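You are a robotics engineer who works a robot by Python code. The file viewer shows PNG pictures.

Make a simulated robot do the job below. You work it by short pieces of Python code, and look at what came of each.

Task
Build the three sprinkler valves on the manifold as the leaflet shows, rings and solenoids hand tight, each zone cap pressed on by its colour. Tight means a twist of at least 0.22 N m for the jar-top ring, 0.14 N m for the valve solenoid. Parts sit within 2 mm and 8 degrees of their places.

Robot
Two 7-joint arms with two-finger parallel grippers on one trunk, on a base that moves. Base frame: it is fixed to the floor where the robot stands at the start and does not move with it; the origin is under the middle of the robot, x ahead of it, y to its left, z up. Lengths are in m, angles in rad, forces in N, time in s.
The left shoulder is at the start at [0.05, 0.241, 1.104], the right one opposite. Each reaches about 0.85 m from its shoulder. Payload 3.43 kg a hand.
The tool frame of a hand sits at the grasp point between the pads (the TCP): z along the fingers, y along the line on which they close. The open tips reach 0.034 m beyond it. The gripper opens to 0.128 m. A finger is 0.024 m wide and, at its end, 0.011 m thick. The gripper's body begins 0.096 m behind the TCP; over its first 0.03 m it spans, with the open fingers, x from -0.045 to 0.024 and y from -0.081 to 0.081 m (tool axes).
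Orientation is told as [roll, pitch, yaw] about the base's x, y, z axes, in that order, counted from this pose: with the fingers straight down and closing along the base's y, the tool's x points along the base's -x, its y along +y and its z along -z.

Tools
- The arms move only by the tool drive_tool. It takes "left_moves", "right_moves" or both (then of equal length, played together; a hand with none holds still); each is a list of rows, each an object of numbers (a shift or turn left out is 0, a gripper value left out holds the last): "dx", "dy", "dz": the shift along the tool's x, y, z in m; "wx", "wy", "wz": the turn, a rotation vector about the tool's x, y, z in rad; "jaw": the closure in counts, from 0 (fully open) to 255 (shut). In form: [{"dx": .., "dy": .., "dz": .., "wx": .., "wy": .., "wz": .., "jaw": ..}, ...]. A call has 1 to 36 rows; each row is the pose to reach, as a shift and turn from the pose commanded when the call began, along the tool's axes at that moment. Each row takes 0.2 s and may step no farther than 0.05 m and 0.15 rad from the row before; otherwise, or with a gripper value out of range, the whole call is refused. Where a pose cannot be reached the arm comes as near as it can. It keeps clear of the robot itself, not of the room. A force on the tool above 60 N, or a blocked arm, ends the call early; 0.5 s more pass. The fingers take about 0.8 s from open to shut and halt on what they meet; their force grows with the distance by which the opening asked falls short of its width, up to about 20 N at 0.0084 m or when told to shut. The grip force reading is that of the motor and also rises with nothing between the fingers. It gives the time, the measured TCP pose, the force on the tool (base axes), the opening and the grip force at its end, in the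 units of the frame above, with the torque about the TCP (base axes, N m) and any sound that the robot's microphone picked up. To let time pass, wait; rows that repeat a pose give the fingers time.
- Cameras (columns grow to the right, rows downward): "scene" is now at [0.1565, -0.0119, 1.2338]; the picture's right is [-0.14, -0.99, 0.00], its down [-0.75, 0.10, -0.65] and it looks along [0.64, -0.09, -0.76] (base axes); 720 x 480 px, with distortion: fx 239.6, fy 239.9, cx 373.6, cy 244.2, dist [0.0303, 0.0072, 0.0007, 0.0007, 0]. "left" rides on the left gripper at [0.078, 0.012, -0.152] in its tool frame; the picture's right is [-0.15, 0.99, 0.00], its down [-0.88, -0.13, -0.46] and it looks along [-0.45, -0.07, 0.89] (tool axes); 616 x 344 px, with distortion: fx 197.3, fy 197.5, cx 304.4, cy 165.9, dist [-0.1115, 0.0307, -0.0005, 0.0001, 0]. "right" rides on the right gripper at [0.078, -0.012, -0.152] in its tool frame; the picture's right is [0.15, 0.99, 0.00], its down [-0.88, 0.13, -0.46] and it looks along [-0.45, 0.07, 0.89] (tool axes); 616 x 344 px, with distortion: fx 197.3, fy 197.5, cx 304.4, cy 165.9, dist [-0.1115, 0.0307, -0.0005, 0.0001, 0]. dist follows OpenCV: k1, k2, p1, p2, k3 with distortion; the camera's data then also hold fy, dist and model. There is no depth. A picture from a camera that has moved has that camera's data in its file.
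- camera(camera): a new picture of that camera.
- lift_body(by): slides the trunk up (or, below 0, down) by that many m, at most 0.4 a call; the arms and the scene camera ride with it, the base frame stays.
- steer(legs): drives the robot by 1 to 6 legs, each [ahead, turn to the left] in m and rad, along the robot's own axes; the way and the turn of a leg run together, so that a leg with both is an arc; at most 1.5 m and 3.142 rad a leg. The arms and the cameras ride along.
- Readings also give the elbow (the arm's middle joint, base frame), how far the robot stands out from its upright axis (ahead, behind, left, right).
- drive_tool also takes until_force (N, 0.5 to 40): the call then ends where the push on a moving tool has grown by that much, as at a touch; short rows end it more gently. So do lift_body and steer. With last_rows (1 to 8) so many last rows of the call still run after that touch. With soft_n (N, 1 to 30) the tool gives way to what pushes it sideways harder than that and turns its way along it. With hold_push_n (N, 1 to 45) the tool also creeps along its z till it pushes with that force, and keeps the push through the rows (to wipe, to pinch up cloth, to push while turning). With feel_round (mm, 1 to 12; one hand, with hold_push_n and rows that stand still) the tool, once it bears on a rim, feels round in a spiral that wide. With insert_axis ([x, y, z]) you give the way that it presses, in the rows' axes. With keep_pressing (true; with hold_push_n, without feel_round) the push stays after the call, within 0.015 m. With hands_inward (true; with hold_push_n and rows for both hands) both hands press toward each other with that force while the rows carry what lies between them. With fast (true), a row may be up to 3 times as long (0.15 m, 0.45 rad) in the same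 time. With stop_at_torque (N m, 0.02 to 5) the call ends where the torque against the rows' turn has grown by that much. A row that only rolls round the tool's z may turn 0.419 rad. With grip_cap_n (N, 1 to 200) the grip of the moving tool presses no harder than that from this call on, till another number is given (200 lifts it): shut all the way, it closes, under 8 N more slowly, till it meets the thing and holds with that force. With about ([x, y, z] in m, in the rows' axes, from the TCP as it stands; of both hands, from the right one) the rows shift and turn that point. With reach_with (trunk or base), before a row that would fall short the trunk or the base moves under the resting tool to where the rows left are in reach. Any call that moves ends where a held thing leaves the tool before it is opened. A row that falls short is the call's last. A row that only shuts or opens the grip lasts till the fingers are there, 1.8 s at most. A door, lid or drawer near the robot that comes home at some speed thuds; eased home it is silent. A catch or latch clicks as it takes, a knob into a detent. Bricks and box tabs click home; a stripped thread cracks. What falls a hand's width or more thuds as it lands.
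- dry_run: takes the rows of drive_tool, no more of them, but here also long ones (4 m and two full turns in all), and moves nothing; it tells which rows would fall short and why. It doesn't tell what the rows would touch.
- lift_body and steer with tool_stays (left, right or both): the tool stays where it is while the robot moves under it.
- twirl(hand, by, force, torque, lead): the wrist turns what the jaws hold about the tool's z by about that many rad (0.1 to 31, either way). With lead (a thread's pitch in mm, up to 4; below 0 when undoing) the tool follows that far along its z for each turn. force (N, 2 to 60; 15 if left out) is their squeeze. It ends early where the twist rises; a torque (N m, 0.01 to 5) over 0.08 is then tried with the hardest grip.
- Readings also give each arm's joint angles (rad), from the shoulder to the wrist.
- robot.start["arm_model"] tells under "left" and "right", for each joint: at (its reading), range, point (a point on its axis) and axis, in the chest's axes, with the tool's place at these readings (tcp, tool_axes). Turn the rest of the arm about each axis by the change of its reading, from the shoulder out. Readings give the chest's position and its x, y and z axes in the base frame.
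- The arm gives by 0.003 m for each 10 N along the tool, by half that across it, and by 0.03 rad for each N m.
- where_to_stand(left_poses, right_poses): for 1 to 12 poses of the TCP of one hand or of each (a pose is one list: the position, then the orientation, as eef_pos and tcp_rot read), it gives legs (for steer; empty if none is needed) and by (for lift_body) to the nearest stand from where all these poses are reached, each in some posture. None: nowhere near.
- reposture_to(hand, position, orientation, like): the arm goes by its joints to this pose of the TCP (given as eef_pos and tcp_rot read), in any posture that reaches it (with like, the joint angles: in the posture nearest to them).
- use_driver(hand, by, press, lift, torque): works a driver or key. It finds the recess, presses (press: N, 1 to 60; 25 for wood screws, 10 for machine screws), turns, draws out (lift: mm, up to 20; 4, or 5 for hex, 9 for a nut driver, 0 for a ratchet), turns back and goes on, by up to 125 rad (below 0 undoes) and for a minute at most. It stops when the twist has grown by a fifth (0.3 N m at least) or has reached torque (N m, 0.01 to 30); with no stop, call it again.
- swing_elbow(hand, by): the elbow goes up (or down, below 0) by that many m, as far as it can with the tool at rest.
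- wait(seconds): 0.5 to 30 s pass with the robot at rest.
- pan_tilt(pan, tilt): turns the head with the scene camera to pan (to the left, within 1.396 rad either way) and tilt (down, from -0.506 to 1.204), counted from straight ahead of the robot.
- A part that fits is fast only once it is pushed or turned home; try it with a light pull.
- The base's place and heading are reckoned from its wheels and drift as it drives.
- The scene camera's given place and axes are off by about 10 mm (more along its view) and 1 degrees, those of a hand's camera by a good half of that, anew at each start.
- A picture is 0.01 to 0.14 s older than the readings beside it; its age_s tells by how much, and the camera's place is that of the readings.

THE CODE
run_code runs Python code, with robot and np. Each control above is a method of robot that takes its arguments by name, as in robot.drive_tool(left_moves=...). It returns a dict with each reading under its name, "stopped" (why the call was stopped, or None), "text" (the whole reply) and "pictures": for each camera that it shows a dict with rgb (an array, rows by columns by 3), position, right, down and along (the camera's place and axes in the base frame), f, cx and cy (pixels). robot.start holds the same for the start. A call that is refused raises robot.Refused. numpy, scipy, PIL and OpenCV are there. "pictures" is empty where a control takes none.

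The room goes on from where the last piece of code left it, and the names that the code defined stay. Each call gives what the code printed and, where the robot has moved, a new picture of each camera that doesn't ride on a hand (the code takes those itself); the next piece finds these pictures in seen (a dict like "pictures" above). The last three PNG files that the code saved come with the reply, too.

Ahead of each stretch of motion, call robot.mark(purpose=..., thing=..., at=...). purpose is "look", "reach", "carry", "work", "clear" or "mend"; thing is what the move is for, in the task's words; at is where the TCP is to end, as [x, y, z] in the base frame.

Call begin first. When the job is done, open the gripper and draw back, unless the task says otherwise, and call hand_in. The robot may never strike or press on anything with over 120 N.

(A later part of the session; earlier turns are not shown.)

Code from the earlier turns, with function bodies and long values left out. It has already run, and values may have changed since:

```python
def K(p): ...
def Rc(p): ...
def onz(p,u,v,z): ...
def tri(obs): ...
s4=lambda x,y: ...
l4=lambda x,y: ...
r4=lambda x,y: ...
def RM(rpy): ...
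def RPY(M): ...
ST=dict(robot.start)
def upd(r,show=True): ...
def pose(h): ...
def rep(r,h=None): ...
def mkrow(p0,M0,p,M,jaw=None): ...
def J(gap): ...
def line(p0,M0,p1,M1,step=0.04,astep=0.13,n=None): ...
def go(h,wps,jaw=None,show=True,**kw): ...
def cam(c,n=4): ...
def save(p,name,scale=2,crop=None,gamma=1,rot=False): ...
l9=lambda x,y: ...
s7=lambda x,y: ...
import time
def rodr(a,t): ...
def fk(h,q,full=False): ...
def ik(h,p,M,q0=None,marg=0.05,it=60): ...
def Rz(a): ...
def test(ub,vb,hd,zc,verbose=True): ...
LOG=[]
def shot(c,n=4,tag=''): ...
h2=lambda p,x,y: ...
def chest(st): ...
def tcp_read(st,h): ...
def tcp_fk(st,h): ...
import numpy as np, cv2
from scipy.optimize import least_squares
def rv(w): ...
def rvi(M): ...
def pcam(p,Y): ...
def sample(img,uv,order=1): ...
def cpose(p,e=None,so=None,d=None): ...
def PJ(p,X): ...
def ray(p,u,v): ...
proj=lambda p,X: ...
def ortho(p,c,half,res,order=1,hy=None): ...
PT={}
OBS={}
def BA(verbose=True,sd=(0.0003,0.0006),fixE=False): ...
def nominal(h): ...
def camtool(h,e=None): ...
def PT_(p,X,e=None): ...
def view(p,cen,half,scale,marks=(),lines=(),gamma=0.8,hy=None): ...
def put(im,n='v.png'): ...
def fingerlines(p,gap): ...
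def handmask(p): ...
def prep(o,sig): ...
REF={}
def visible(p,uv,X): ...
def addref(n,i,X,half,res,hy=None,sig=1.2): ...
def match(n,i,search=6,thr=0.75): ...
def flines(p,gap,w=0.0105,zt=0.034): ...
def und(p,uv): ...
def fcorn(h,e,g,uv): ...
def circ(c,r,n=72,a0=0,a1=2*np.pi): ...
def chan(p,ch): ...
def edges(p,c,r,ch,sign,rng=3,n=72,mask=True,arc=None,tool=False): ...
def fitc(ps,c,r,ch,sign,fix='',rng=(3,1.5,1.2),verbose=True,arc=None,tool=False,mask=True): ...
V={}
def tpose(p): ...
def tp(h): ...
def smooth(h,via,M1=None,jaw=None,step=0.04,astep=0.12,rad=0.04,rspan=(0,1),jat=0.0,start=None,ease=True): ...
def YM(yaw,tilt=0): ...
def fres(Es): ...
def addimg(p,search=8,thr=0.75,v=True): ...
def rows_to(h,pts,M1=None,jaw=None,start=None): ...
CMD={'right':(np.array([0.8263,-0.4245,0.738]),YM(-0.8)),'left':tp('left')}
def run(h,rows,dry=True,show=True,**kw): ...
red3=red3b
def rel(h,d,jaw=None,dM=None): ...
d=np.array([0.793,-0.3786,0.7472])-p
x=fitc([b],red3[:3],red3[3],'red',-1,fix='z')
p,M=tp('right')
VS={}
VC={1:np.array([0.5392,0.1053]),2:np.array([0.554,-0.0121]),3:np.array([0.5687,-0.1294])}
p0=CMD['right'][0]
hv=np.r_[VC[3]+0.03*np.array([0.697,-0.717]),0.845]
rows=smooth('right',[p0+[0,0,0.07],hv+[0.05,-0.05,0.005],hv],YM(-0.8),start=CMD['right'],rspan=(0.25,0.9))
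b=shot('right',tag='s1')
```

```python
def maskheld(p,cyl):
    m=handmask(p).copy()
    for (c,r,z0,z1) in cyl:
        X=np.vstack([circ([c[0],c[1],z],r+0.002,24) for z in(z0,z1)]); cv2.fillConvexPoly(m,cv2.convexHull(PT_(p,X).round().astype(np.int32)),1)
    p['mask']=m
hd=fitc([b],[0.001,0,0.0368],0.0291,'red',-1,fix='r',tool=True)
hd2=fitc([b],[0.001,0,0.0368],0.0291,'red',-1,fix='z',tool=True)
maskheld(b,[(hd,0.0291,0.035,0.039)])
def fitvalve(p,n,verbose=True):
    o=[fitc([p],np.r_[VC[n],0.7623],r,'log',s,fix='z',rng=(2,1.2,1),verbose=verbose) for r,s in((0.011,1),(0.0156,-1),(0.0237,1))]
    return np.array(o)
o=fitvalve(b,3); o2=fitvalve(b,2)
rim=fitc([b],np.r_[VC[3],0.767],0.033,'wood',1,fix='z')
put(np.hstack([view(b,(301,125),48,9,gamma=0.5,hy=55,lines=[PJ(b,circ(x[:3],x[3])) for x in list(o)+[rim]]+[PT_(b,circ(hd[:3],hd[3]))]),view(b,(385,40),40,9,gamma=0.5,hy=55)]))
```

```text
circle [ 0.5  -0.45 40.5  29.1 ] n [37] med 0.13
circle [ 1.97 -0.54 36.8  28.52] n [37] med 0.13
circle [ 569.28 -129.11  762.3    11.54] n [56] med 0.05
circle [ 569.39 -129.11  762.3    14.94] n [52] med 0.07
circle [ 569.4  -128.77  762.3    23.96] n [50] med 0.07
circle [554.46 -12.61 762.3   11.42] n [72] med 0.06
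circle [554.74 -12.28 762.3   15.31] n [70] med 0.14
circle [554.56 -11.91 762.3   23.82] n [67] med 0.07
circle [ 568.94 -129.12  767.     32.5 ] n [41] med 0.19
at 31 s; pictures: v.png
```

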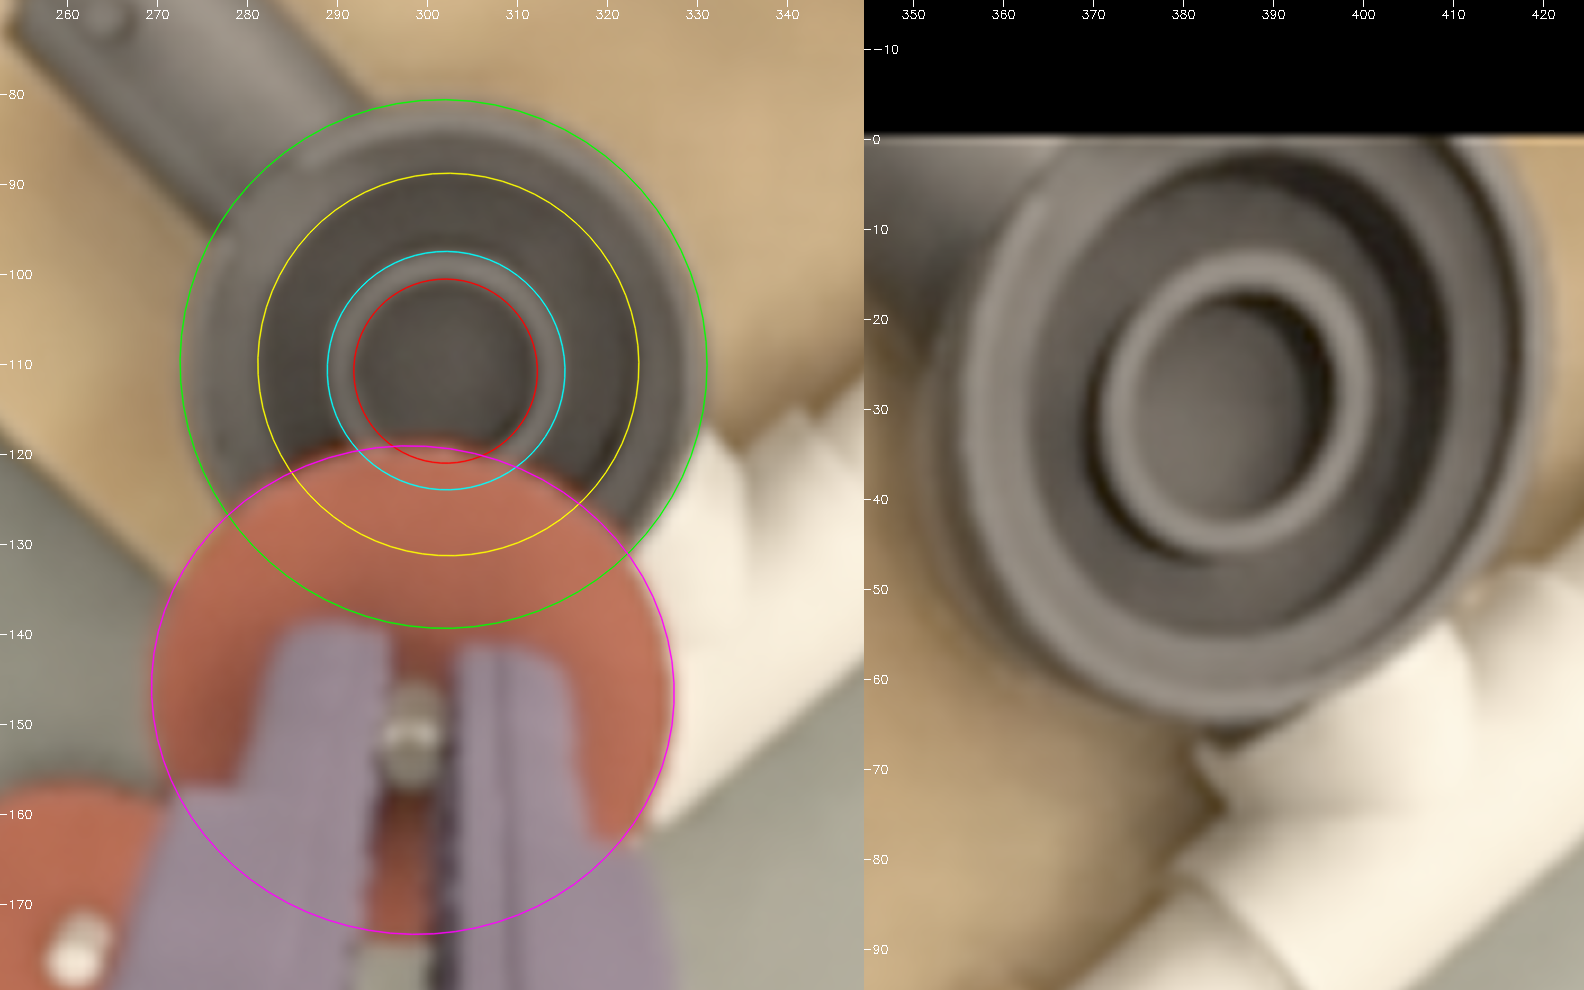

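```python
def absorb(h,a=0.5):
    p,M=tp(h); p0,M0=CMD[h]; CMD[h]=(p0+a*(p-p0),rv(a*rvi(M@M0.T))@M0)
def tcp_for(X,off,M): return np.array(X,float)-M@np.array(off,float)
def held(h,off):
    p,M=tp(h); return p+M@np.array(off)
absorb('right',0.7)
off=np.array([0.0011,-0.0002,0.0368]); T=np.array([0.5693,-0.1290])
M=YM(-0.8); g=tcp_for([*T,0.774],off,M)
r=run('right',smooth('right',[g+[0,0,0.02],g],M,start=CMD['right'],rad=0.02))
b=shot('right',tag='s1'); print(b['id'],held('right',off))
put(view(b,(300,140),48,9,gamma=0.5,hy=45,lines=[PJ(b,circ([*T,0.767],0.0325)),PT_(b,circ(off,0.029))]))
```

```text
t 32.1 stopped: None
  right [0.5672, -0.1308, 0.812] [0.001, -0.003, -0.799] F [0.1, 0.8, 0.0] T [0.02, 0.02, 0.0] gap 0.0064 gf 20.0 q [1.312, 0.138, -1.503, 1.852, -1.812, 1.674, -0.291]
  > right joints allow a turn about the tool's z of: [3.316, -2.618]
  tcp [ 567.7 -130.3  813.3] [ 0.0003 -0.0049 -0.7991] rows 3 err [-2.5 -0.7  2.5] [-3.3 -3.6  0.9]
20 [ 0.5669 -0.1298  0.7765]
at 32 s; pictures: scene, v.png
```

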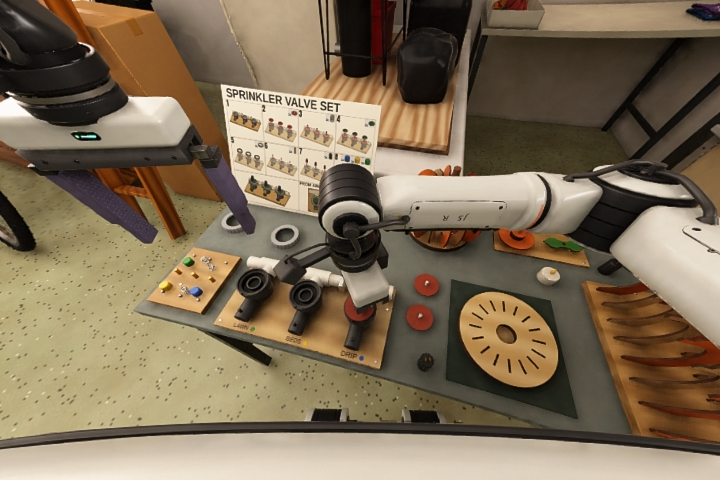

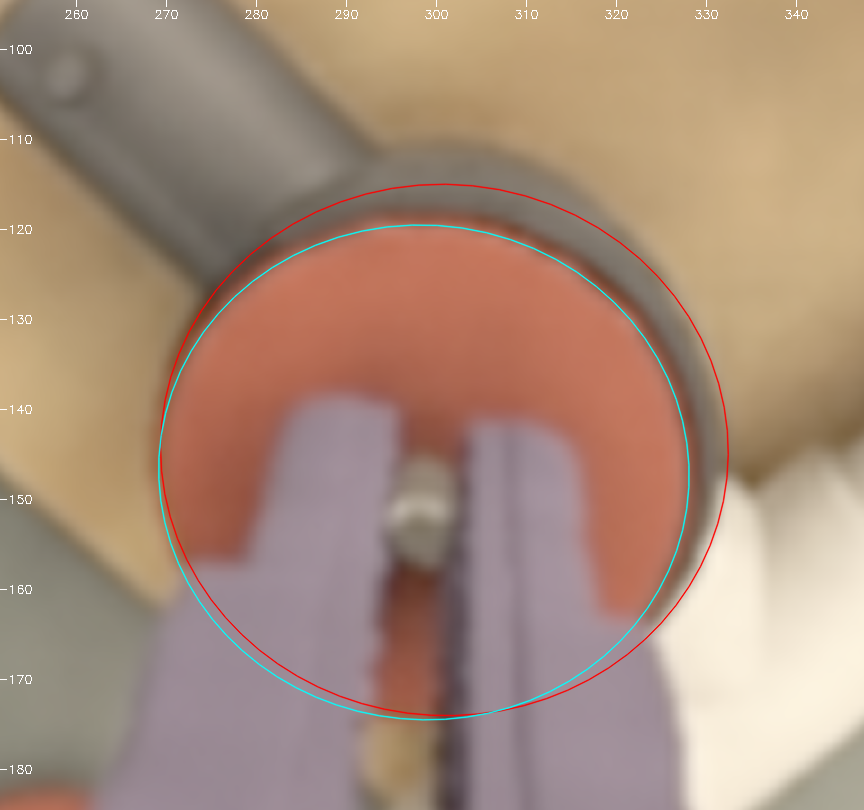

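```python
e=np.r_[T,0]-held('right',off); d=np.r_[0.6*e[:2],-0.002]
r=run('right',[rel('right',d*0.6),rel('right',d)])
print(held('right',off),d)
```

```text
t 33.0 stopped: None
  right [0.5702, -0.129, 0.8104] [0.001, -0.003, -0.799] F [0.2, 0.6, -0.5] T [0.0, -0.02, 0.01] gap 0.0064 gf 19.7 q [1.309, 0.138, -1.508, 1.841, -1.817, 1.667, -0.302]
  > right joints allow a turn about the tool's z of: [3.316, -2.618]
  tcp [ 569.3 -127.9  809.7] [ 0.     -0.0036 -0.8001] rows 2 err [-2.3  1.3  0.9] [-2.6 -2.5 -0.1]
[ 0.5685 -0.1273  0.7729] [ 0.0014  0.0005 -0.002 ]
at 33 s; pictures: scene
```

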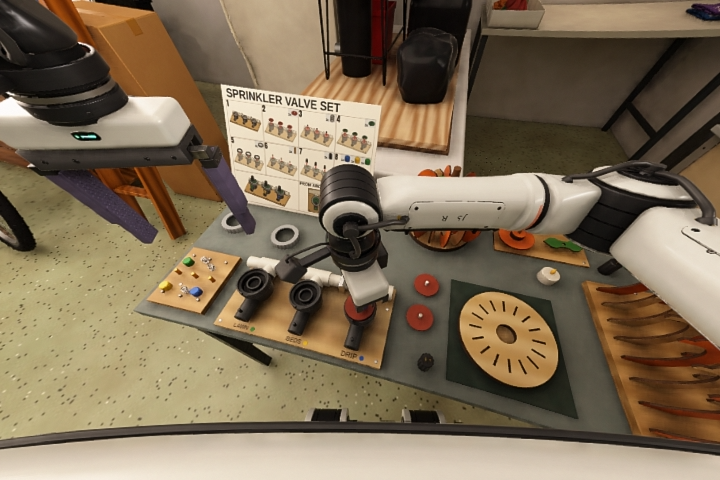

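```python
b=shot('right',tag='s1'); print(b['id'])
for i in (19,20,21):
    p=LOG[i]; got=addimg(p,v=False)
    print(i,[(n,(1000*(onz(p,*OBS[(n,i)][0],PT[n][2])-PT[n]))[:2].round(1)) for n in got if not n.startswith('fl')])
    print('   V2',(fitvalve(p,2,False)[:,[0,1,3]]*1000).round(1).tolist())
    st=p['st']; print('   cam',tpose(p)[0]*1000,'eef',np.array(st['right_eef_pos'])*1000,'fk',tcp_fk(st,'right')[0]*1000, st['chest position'])
put(view(b,(308,172),308,2.4,hy=172,gamma=0.7))
```

```text
21
19 [('DRIP', array([0.3, 0.2])), ('psFR', array([0.7, 0.3]))]
   V2 [[554.5, -12.6, 11.4], [554.7, -12.3, 15.3], [554.6, -11.9, 23.8]]
   cam [ 590.3469 -149.2149  844.1449] eef [ 589.6 -150.   843.9] fk [ 589.5425 -148.7315  844.9351] [0.2671, -0.2775, 1.1023]
20 [('DRIP', array([-0.4, -0.1])), ('psFR', array([-0.2, -0. ]))]
   V2 [[554.0, -12.4, 11.5], [554.2, -12.1, 15.2], [554.2, -11.8, 24.0]]
   cam [ 567.701  -130.3061  813.3372] eef [ 567.2 -130.8  812. ] fk [ 567.5913 -129.348   813.484 ] [0.2671, -0.2776, 1.1023]
21 [('DRIP', array([-1.4,  1.3])), ('psFR', array([-1.2,  1.4]))]
   V2 [[553.0, -11.5, 11.5], [553.3, -11.2, 15.2], [553.2, -11.0, 23.9]]
   cam [ 569.2896 -127.8664  809.7394] eef [ 570.2 -129.   810.4] fk [ 569.8879 -128.1401  810.3085] [0.2671, -0.2776, 1.1023]
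at 33 s; pictures: v.png
```

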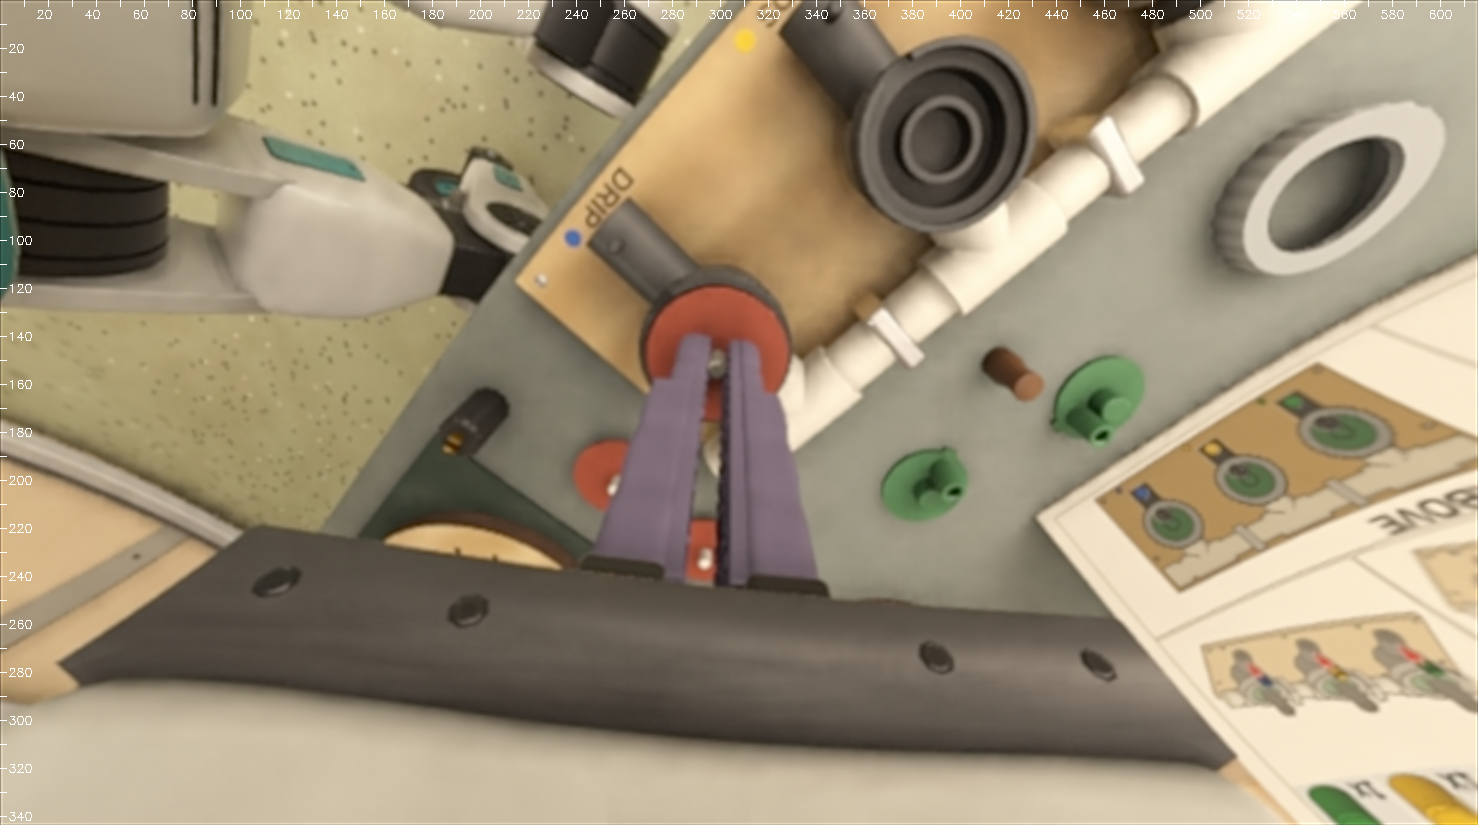

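```python
for p in LOG:
    if 'raw' not in p: p['raw']=(np.array(p['position']),Rc(p))
def nominal(h):
    ts=[];ws=[];M0=None
    for p in LOG:
        if p['cam']!=h: continue
        for f in (tcp_read,tcp_fk):
            t,M=f(p['st'],h); N=M.T@p['raw'][1]; M0=N if M0 is None else M0
            ts.append(M.T@(p['raw'][0]-t)); ws.append(rvi(M0.T@N))
    return np.mean(ts,0),M0@rv(np.mean(ws,0))
NOM={h:nominal(h) for h in('left','right')}
def three(p):
    h=p['cam']; t,M=NOM[h]; Rt=p['raw'][1]@M.T
    return [(p['raw'][0]-Rt@t,Rt),tcp_read(p['st'],h),tcp_fk(p['st'],h)]
D=np.array([[np.r_[T3[a][0]-T3[b_][0],rvi(T3[a][1]@T3[b_][1].T)] for a,b_ in((0,1),(0,2),(1,2))] for T3 in [three(p) for p in LOG if p['cam']!='scene']])
print((D.std(0)*1000).round(2)); print((D.mean(0)*1000).round(2))
def fuse(p):
    if p['cam']=='scene': return
    T3=three(p); w=(0.36,0.36,0.28); t=sum(a*x[0] for a,x in zip(w,T3)); M=rv(sum(a*rvi(x[1]@T3[0][1].T) for a,x in zip((0.33,0.27,0.4),T3)))@T3[0][1]
    p['position']=t+M@NOM[p['cam']][0]; p['G']=M@NOM[p['cam']][1]
for p in LOG: fuse(p)
def shot(c,n=4,tag='s1'):
    p=cam(c,n); p['cam']=c; p['tag']=tag; p['st']={k:v for k,v in ST.items() if k not in('arm_model','text')}; p['id']=len(LOG); p['raw']=(np.array(p['position']),Rc(p)); p['G']=p['raw'][1]; fuse(p); LOG.append(p); return p
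def tp(h):
    p=robot.camera(camera=h)['pictures'][h]; p['cam']=h; p['st']=ST; p['raw']=(np.array(p['position']),Rc(p)); fuse(p); return tpose(p)
def tcp(p):
    t,M=cpose(p); tc,Mc=camtool(p['cam']); Rt=M@Mc.T; return t-Rt@tc,Rt
def valveobs(p,n):
    X=PT.get('V%d'%n,np.r_[VC[n],0.7623]); uv=PJ(p,circ(X,0.012,8))
    if not visible(p,uv[:8][np.argsort(uv[:8,1])[:5]],X): return False
    try: o=[fitc([p],X,r,'log',s,fix='z',rng=(2.2,1.2,1),verbose=False) for r,s in((0.0113,1),(0.0153,-1),(0.0238,1))]
    except Exception: return False
    o=np.array(o)
    if np.abs(o[:,3]-[0.0113,0.0153,0.0238]).max()>0.0009 or o[:,:2].std(0).max()>0.0007: return False
    PT.setdefault('V%d'%n,X); OBS[('V%d'%n,p['id'])]=(PJ(p,o[:,:3].mean(0)),0.25); return True
for n in ('DRIP',): 
    for i in (19,20,21): OBS.pop((n,i),None)
addref('dotB',19,onz(LOG[19],246.6,73.0,0.7135),0.0065,0.0004); addref('dotY',21,onz(LOG[21],310,16.5,0.7135),0.0065,0.0004); addref('dotG',11,PT['gdot'],0.0065,0.0005)
addref('cFR',19,onz(LOG[19],224.5,90.5,0.7135),0.006,0.0004)
addref('clamp23',21,onz(LOG[21],373.5,140,0.752),0.016,0.0005,0.009); addref('clamp12',21,onz(LOG[21],466,65,0.752),0.016,0.0005,0.009)
print({n:PT.get(n) for n in('dotB','dotY','dotG','cFR','clamp23','clamp12')})
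for i in (1,2,5,8,9,10,11,12,13,19,20,21):
    p=LOG[i]; print(i,[n for n in('dotB','dotY','dotG','cFR') if match(n,i,8,0.8)],[n for n in(1,2,3) if not(i in(20,21) and n==3) and valveobs(p,n)])
for n in('clamp23','clamp12'): REF.pop(n,None); PT.pop(n,None); [OBS.pop(k) for k in list(OBS) if k[0]==n]
BA(sd=(0.0006,0.0012))
for n in('V1','V2','V3','dotB','dotY','dotG','cFR','psFR','psFL'): print(n,PT[n]*1000)
for i in (19,20,21): print(i,tcp(LOG[i])[0]*1000,LOG[i]['d']*1000)
```

```text
[[0.77 0.76 0.63 1.8  1.32 1.52]
 [0.46 0.83 0.74 1.1  1.05 1.72]
 [0.66 1.02 0.87 1.13 1.1  1.9 ]]
[[ 0.07  0.11  0.11  0.07  0.13 -0.33]
 [ 0.25 -0.01 -0.03  0.11  0.07  0.25]
 [ 0.17 -0.12 -0.14  0.04 -0.06  0.58]]
{'dotB': array([ 0.4932, -0.1618,  0.7135]), 'dotY': array([ 0.4782, -0.0441,  0.7135]), 'dotG': array([0.4634, 0.0721, 0.7136]), 'cFR': array([ 0.4902, -0.2005,  0.7135]), 'clamp23': array([ 0.6166, -0.062 ,  0.752 ]), 'clamp12': array([0.6039, 0.051 , 0.752 ])}
1 ['dotY', 'dotG'] []
2 ['dotB', 'dotG', 'cFR'] []
5 ['dotB', 'dotY', 'dotG', 'cFR'] []
8 ['dotB', 'dotY', 'dotG', 'cFR'] []
9 ['dotB', 'dotY', 'dotG', 'cFR'] []
10 ['dotB', 'dotY', 'dotG', 'cFR'] [1, 2, 3]
11 ['dotB', 'dotY', 'dotG', 'cFR'] [1, 2, 3]
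12 ['dotB', 'dotY', 'dotG', 'cFR'] []
13 ['dotB', 'dotY', 'dotG', 'cFR'] [1, 2, 3]
19 ['dotB', 'cFR'] [2, 3]
20 ['dotB', 'dotY', 'cFR'] [2]
21 ['dotB', 'dotY', 'cFR'] [2]
scene [ -6.9   3.5  -3.2  20.6  -4.4 -15. ] +- [0.6 0.8 0.9 1.1 1.1 1.2]
left [-1.3  2.6  8.7  0.2  0.9 -4.5] +- [0.3 0.6 0.8 1.  0.9 1.2]
right [ 6.  -1.5  9.6  3.  -0.6 -1.6] +- [0.3 0.6 0.8 1.  0.9 1.2]
{'stand0': array([ 11.8,   2.9, -18.7]), 'mid': array([ 2.4,  1.8, -0.9])}
rms px {0: (58, 0.1), 1: (65, 0.06), 2: (70, 0.08), 3: (53, 0.08), 4: (13, 0.28), 5: (82, 0.08), 6: (61, 0.06), 8: (62, 0.09), 9: (47, 0.18), 10: (58, 0.1), 11: (43, 0.07), 12: (25, 0.15), 13: (47, 0.13), 14: (3, 0.08), 19: (7, 0.04), 20: (8, 0.1), 21: (9, 0.12)}
V1 [539.3713 105.4948 761.7899]
V2 [553.8984 -12.0631 762.1247]
V3 [ 568.5856 -129.214   762.3442]
dotB [ 492.8781 -162.2496  713.3737]
dotY [478.4051 -44.8707 713.089 ]
dotG [463.3927  72.2975 713.4048]
cFR [ 489.7952 -201.4455  712.8611]
psFR [ 497.9896 -190.6568  712.8574]
psFL [454.5125 147.8168 713.6293]
19 [ 589.7763 -149.546   844.5578] [-0.168  -0.052   0.2288 -0.3507 -0.3587  0.6633]
20 [ 567.5687 -130.3777  812.9882] [ 0.012   0.0381  0.0251 -0.7693 -0.2373  0.5085]
21 [ 570.0805 -129.0081  809.9884] [ 0.202  -0.4848 -0.2149 -0.3674 -0.6093 -0.0207]
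at 33 s; pictures: none, as the robot has not moved
```

```python
def loc(p,valves=(),search=8,v=True,thr=0.78):
    i=p['id']; got=addimg(p,search,thr,False)+['V%d'%n for n in valves if valveobs(p,n)]
    if not got: 
        if v: print(i,'no marks')
        p['d']=np.zeros(6); return tcp(p)
    X=np.array([PT[n] for n in got]); uv=np.array([OBS[(n,i)][0] for n in got])
    def res(d):
        t,M=cpose(p,d=d); e=(pcam(p,(X-t)@M)-uv)/0.25; en=np.linalg.norm(e,axis=1,keepdims=True)+1e-9
        return np.r_[(e*np.sqrt(4*np.log1p(en**2/4))/en).ravel(),d/np.array([0.0005]*3+[0.001]*3)]
    p['d']=least_squares(res,np.zeros(6),x_scale=0.001).x
    e=np.linalg.norm(PJ(p,X)-uv,axis=1)
    if v: print(i,'loc d',(p['d']*1000).round(1),{n:round(float(x),1) for n,x in zip(got,e) if not n.startswith('fl')},'tcp',(tcp(p)[0]*1000).round(1))
    return tcp(p)
p,M=tcp(LOG[21]); e=PT['V3']-(p+M@off); print(e)
rows=[rel('right',[e[0],e[1],z]) for z in (-0.002,-0.004,-0.006,-0.008,-0.0095,-0.011,-0.0125)]
r=run('right',rows,until_force=3)
b=shot('right'); p,M=loc(b,(2,)); print(p+M@off)
put(view(b,(300,140),48,9,gamma=0.5,hy=45,lines=[PJ(b,circ([*PT['V3'][:2],0.767],0.0325)),PT_(b,circ(off,0.029))]))
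```

```text
[-0.0007 -0.0008 -0.0108]
t 34.2 stopped: stopped in row 4 (right hand): the force on the tool changed by as much as was asked; the commanded pose now lies on the row's line, as far along as the tool got
  right [0.5684, -0.1288, 0.8062] [0.001, -0.003, -0.799] F [-0.1, 0.1, 0.9] T [0.02, -0.01, 0.03] gap 0.0064 gf 20.2 q [1.304, 0.138, -1.513, 1.84, -1.824, 1.662, -0.304]
  > right joints allow a turn about the tool's z of: [3.316, -2.618]
  > stopped in row 4 (right hand): the force on the tool changed by as much as was asked; the commanded pose now lies on the row's line, as far along as the tool got
  tcp [ 569.2 -128.6  806.7] [ 0.0015 -0.0031 -0.7992] rows 7 err [0. 0. 0.] [0. 0. 0.]
22 loc d [ 0.7 -0.2 -0.2 -0.7 -0.8  0. ] {'DRIP': 0.4, 'psFR': 0.1, 'dotB': 0.1, 'dotY': 0.1, 'cFR': 0.2, 'V2': 0.1} tcp [ 569.9 -129.   806.5]
[ 0.5692 -0.1284  0.7697]
at 34 s; pictures: scene, v.png
```

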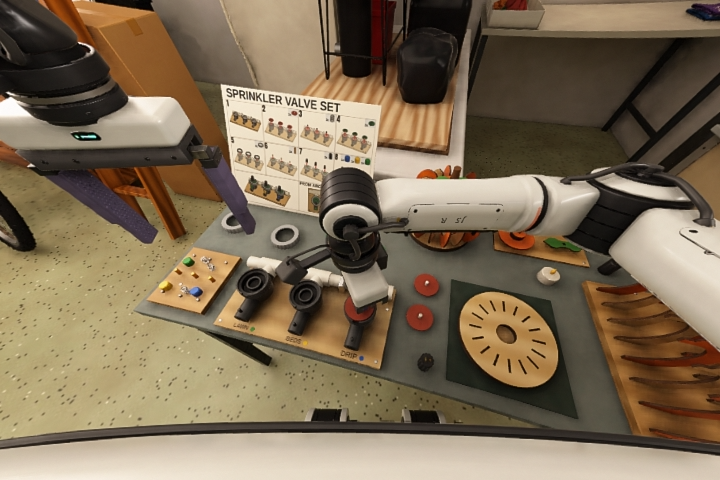

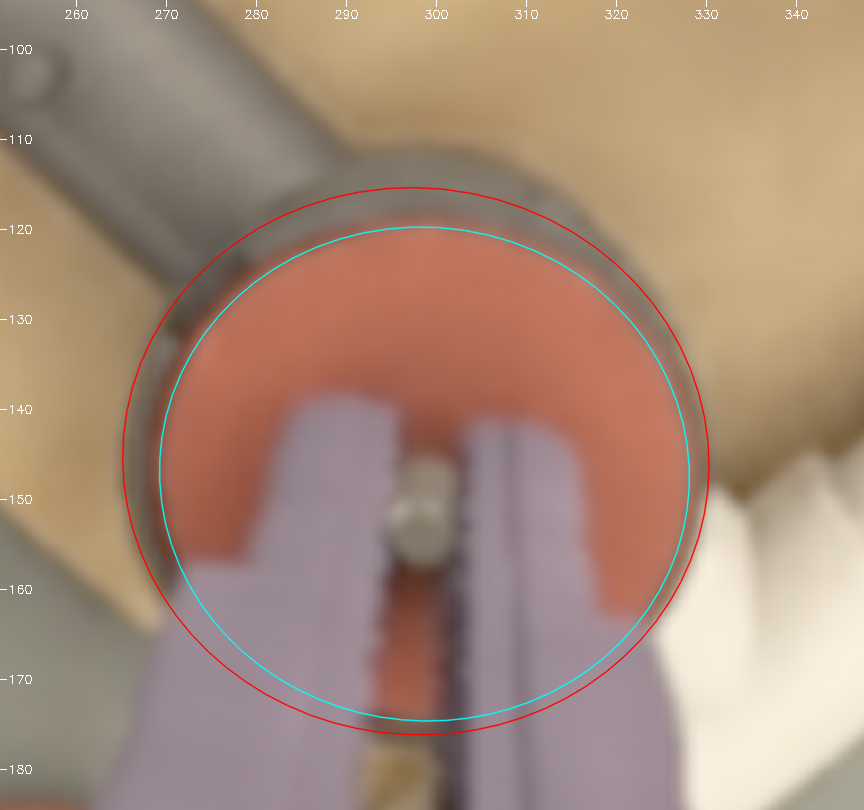

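```python
rows=[rel('right',[-0.0008,-0.001,0.0003]),rel('right',[-0.0008,-0.001,0.0])]+[rel('right',[-0.0008,-0.001,z]) for z in (-0.001,-0.0025,-0.004,-0.0055,-0.007,-0.0085)]
r=run('right',rows,until_force=3)
b=shot('right'); p,M=loc(b,(2,)); print(p+M@off)
put(view(b,(300,140),48,9,gamma=0.5,hy=45,lines=[PJ(b,circ([*PT['V3'][:2],0.767],0.0325)),PT_(b,circ(off,0.029))]))
```

```text
t 35.6 stopped: stopped in row 4 (right hand): the force on the tool changed by as much as was asked; the commanded pose now lies on the row's line, as far along as the tool got
  right [0.5687, -0.1307, 0.8054] [0.005, -0.002, -0.8] F [-0.2, 0.3, -0.7] T [0.06, -0.01, -0.03] gap 0.0063 gf 20.3 q [1.302, 0.145, -1.515, 1.852, -1.827, 1.66, -0.297]
  > right joints allow a turn about the tool's z of: [3.316, -2.618]
  > stopped in row 4 (right hand): the force on the tool changed by as much as was asked; the commanded pose now lies on the row's line, as far along as the tool got
  tcp [ 568.5 -130.8  805.6] [ 0.0047 -0.0021 -0.801 ] rows 8 err [0. 0. 0.] [0. 0. 0.]
23 loc d [ 0.7  0.2  0.4  0.3 -0.7 -0.2] {'DRIP': 0.4, 'psFR': 0.2, 'dotB': 0.1, 'dotY': 0.0, 'cFR': 0.2, 'V2': 0.1} tcp [ 569.4 -130.6  806.1]
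[ 0.5687 -0.1298  0.7693]
at 36 s; pictures: scene, v.png
```

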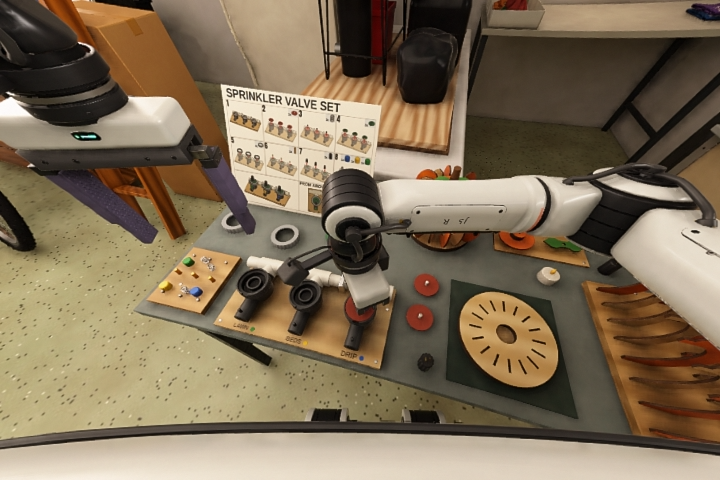

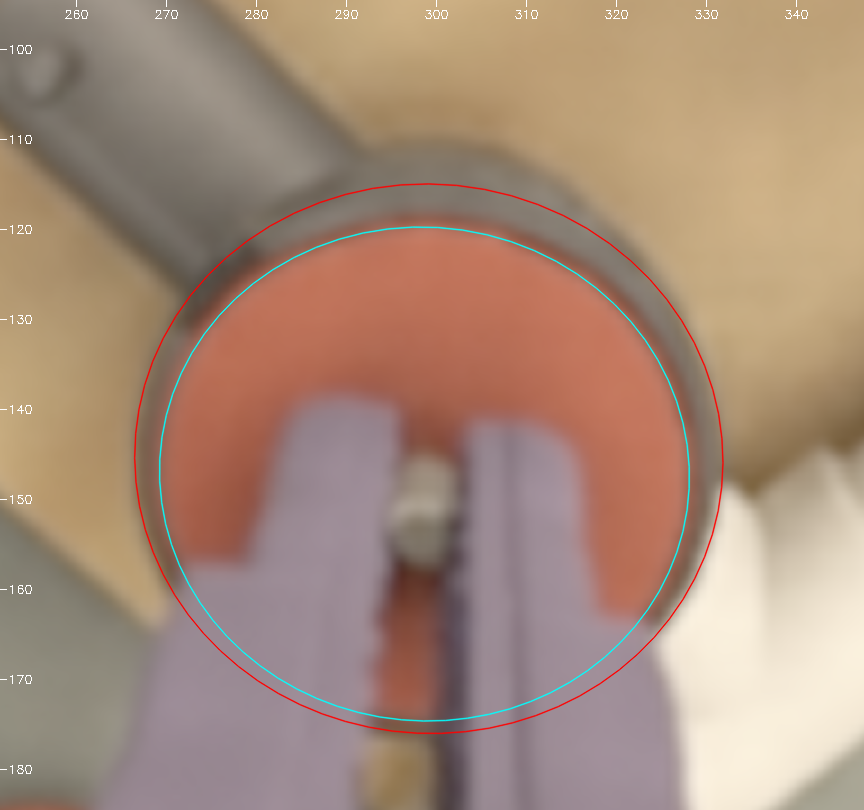

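```python
def polar(p,c,r0,r1,z,tool=False,n=720,m=160):
    a=np.linspace(-np.pi,np.pi,n); r=np.linspace(r1,r0,m)
    X=np.zeros((m,n,3)); X[...,0]=c[0]+r[:,None]*np.cos(a); X[...,1]=c[1]+r[:,None]*np.sin(a); X[...,2]=z
    o=sample(p['rgb'].astype(np.float32),PT_(p,X) if tool else PJ(p,X),3); o=(255*(np.clip(o,0,255)/255)**0.6).astype(np.uint8).copy()
    for rr in np.arange(np.ceil(r0*500),r1*500)/500:
        y=int((r1-rr)/(r1-r0)*(m-1))
        for x in range(0,n,90): cv2.line(o,(x,y),(x+8,y),(255,255,0),1)
        cv2.putText(o,'%d'%round(rr*1000),(10,y+4),0,0.35,(255,255,0),1)
    return o
put(np.vstack([np.hstack([polar(LOG[i],PT[n],0.02,0.037,z,m=200) for z in (0.766,0.769)]) for i,n in((21,'V2'),(19,'V3'),(13,'V3'),(22,'V3'),(23,'V3'))]))
p=LOG[4]; put(np.hstack([view(p,PJ(p,x[:3]),16,24,hy=12,gamma=0.6) for x in (red2,[0.8257,-0.424,0.709])]),'w.png')
```

```text
at 36 s; pictures: v.png, w.png
```

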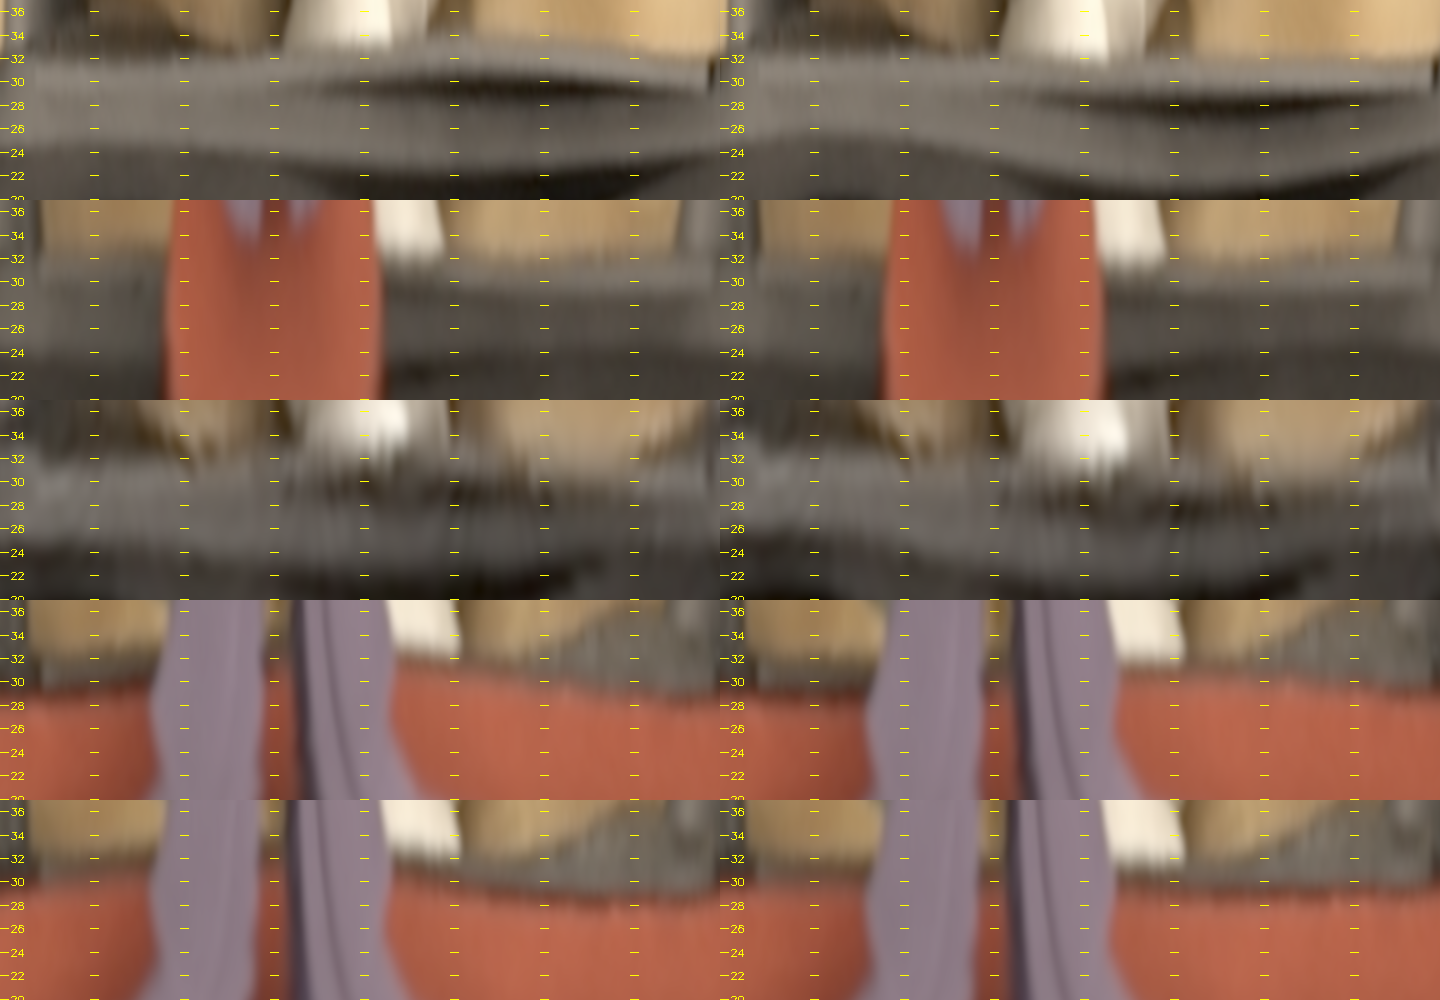

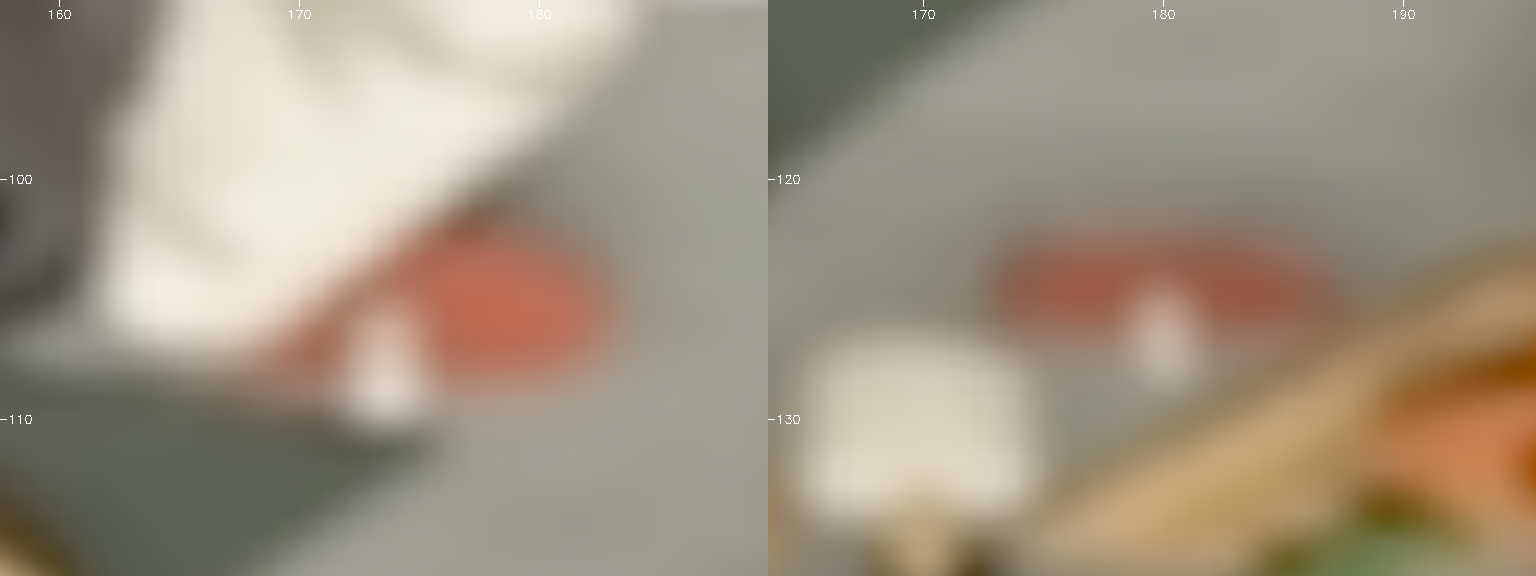

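```python
robot.mark(purpose='work',thing='diaphragm',at=[0.569,-0.130,0.800])
r=run('right',[dict(dx=0.)],dry=False,hold_push_n=6,feel_round=2)
b=shot('right'); p,M=loc(b,(2,)); print(p+M@off)
put(view(b,(300,140),48,9,gamma=0.5,hy=45,lines=[PJ(b,circ([*PT['V3'][:2],0.7687],0.032)),PT_(b,circ(off,0.029))]))
```

```text
t 41.4 stopped: stopped in row 1 (right hand): it sank and bears again, or is held from two sides; the commanded pose is now the measured one
  right [0.5697, -0.1294, 0.8023] [-0.011, -0.006, -0.799] F [-1.0, -0.7, -0.1] T [-0.06, 0.0, -0.02] gap 0.0064 gf 20.4 q [1.3, 0.136, -1.52, 1.826, -1.819, 1.658, -0.312]
  > right joints allow a turn about the tool's z of: [3.491, -2.618]
  > the right tool went since the first touch: [0.0001, 0.0016, -0.0006]
  > stopped in row 1 (right hand): it sank and bears again, or is held from two sides; the commanded pose is now the measured one
  tcp [ 569.8 -128.9  802.8] [-0.0106 -0.005  -0.7989] rows 1 err [0. 0. 0.] [0. 0. 0.]
24 loc d [ 0.2 -0.3 -0.4 -0.3 -0.1  0. ] {'DRIP': 0.4, 'psFR': 0.1, 'dotB': 0.1, 'dotY': 0.1, 'cFR': 0.2, 'V2': 0.1} tcp [ 570.  -129.2  802.4]
[ 0.5689 -0.1289  0.7656]
at 41 s; pictures: scene, v.png
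```

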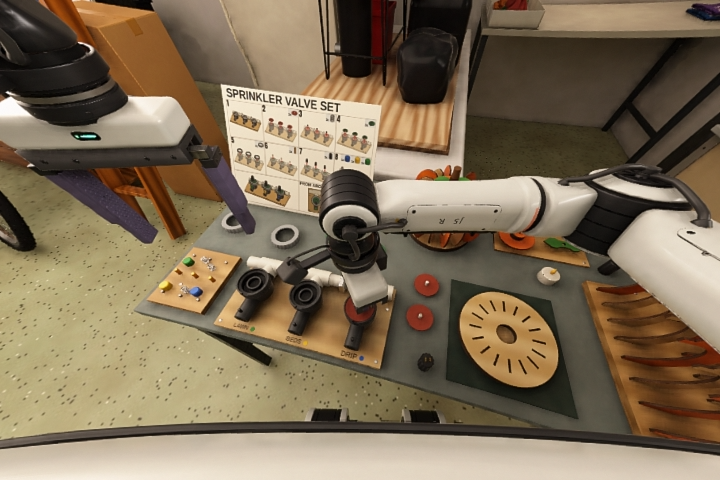

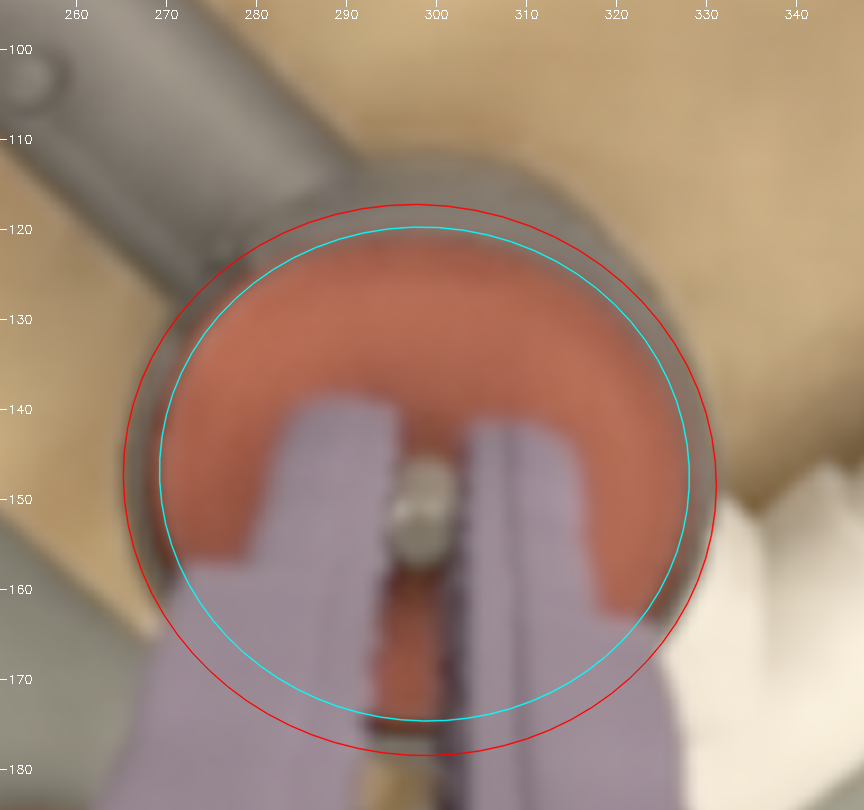

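```python
robot.mark(purpose='clear',thing='diaphragm',at=[0.60,-0.17,0.87])
p0=CMD['right'][0]
rows=[rel('right',[0,0,0],J(0.02))]+smooth('right',[p0+[0,0,0.035],p0+[0.035,-0.04,0.06]],YM(-0.8),start=CMD['right'],rad=0.02,jaw=J(0.04),jat=0.3)
r=run('right',rows)
b=shot('right'); loc(b,(2,)); c=shot('scene')
x=fitc([b,c],np.r_[PT['V3'][:2],0.765],0.029,'red',-1)
put(np.hstack([view(p,PJ(p,PT['V3']),hw,400//hw,gamma=0.6,lines=[PJ(p,circ([*PT['V3'][:2],0.7687],0.032)),PJ(p,circ([*PT['V3'][:2],0.7765],0.004))]) for p,hw in((b,40),(c,20))]))
```

```text
t 43.3 stopped: None
  right [0.6052, -0.1707, 0.8611] [0.006, 0.004, -0.798] F [-0.5, 0.0, -0.8] T [0.04, 0.0, 0.02] gap 0.0393 gf 0.0 q [1.388, 0.304, -1.405, 1.944, -1.698, 1.73, -0.372]
  > right joints allow a turn about the tool's z of: [3.316, -2.618]
  tcp [ 605.  -169.9  861.1] [ 0.0059  0.0044 -0.7988] rows 5 err [ 0.2 -1.1 -1.7] [ 7.3 -1.2  1.2]
25 loc d [ 0.7 -0.5 -0.   0.  -0.2  0.4] {'psFR': 0.4, 'psRR': 0.2, 'pmRL': 0.1, 'pmFL': 1.2, 'pmFR': 0.1, 'disc2': 0.1, 'dotB': 0.1, 'cFR': 0.3} tcp [ 605.7 -170.4  861.1]
circle [ 568.75 -128.98  765.     29.12] n [72, 72] med 0.08
at 43 s; pictures: scene, v.png
```

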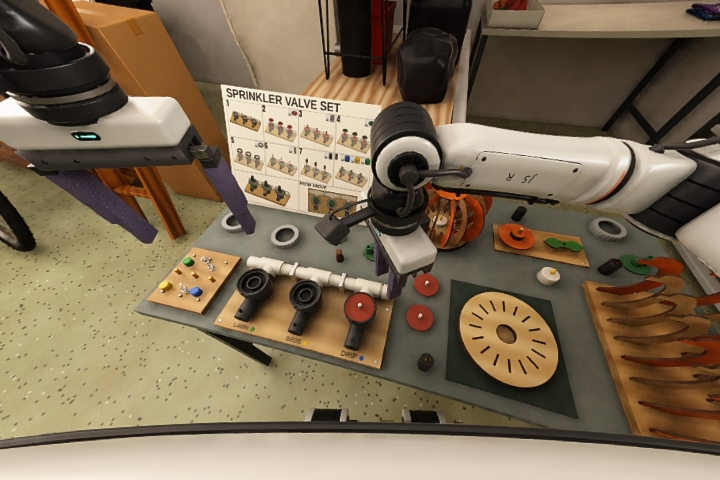

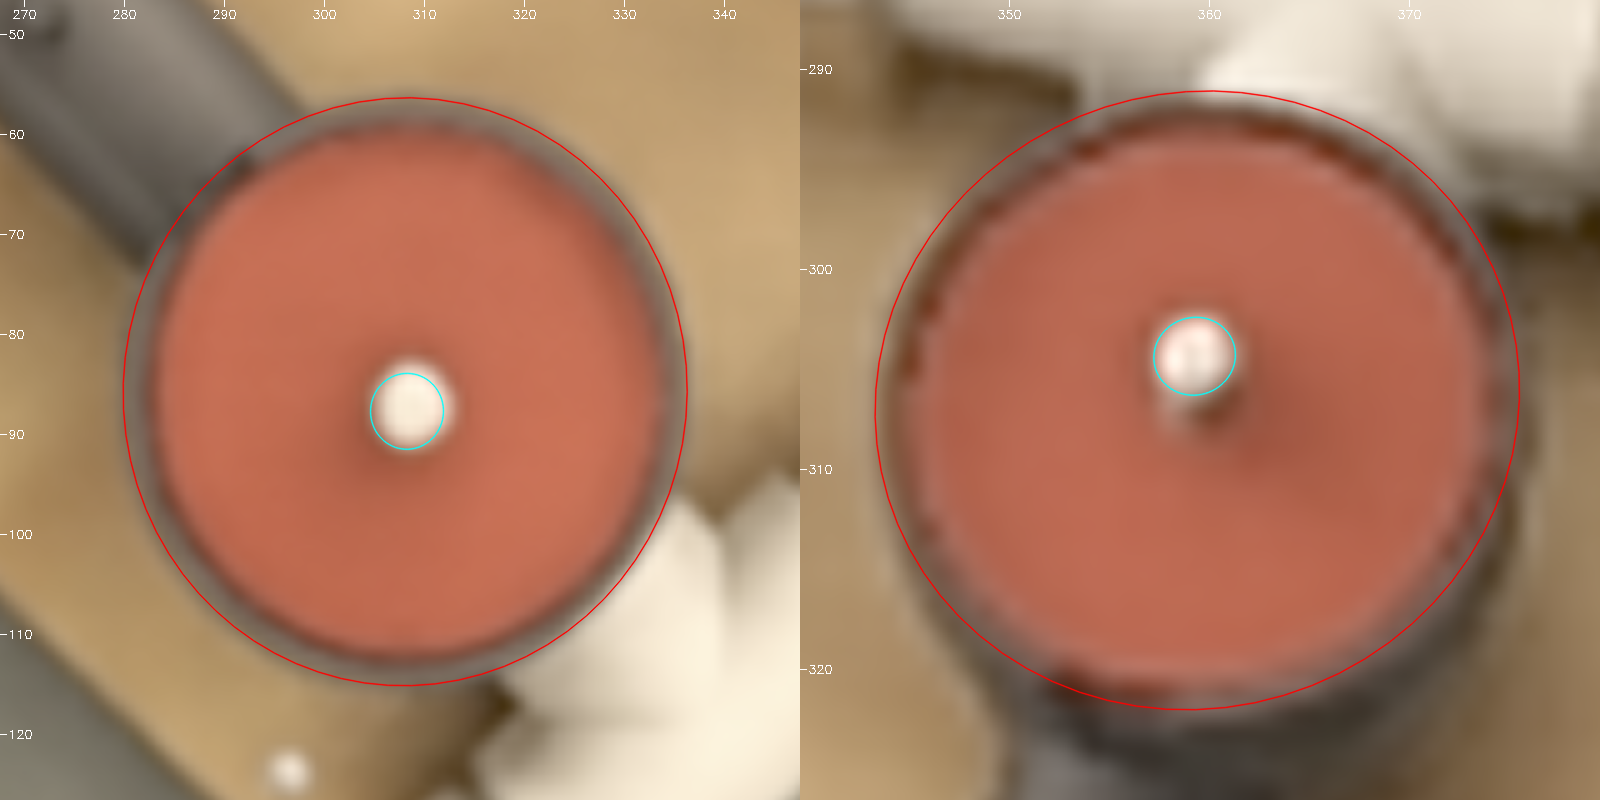

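```python
bon1=fitc([LOG[i] for i in (13,20,21,26)],onz(LOG[21],458,165,0.706),0.029,'green',-1)
bon2=fitc([LOG[i] for i in (11,13,19,21,25)],onz(LOG[19],383,176,0.706),0.029,'green',-1)
bon3=fitc([LOG[i] for i in (12,13,26)],onz(LOG[12],317/2.5,342/2.5,0.706),0.029,'green',-1)
ls=lambda p,x:[PJ(p,circ(x[:3],x[3]))]
put(np.vstack([np.hstack([view(LOG[i],PJ(LOG[i],x[:3]+[0,0,0.008]),24,10,gamma=0.6,lines=ls(LOG[i],x)) for i,x in row]) for row in (((19,bon2),(21,bon2),(25,bon2)),((21,bon1),(25,bon1),(4,bon1)),((12,bon3),(26,bon3),(5,bon3)))]))
```

```text
circle [754.07  25.87 707.46  28.92] n [72, 62, 63, 8] med 0.13
circle [745.98 -93.82 705.67  29.04] n [39, 72, 69, 69, 69] med 0.11
circle [ 944.86 -704.54  705.39   29.01] n [54, 64, 65] med 0.14
at 43 s; pictures: v.png
```

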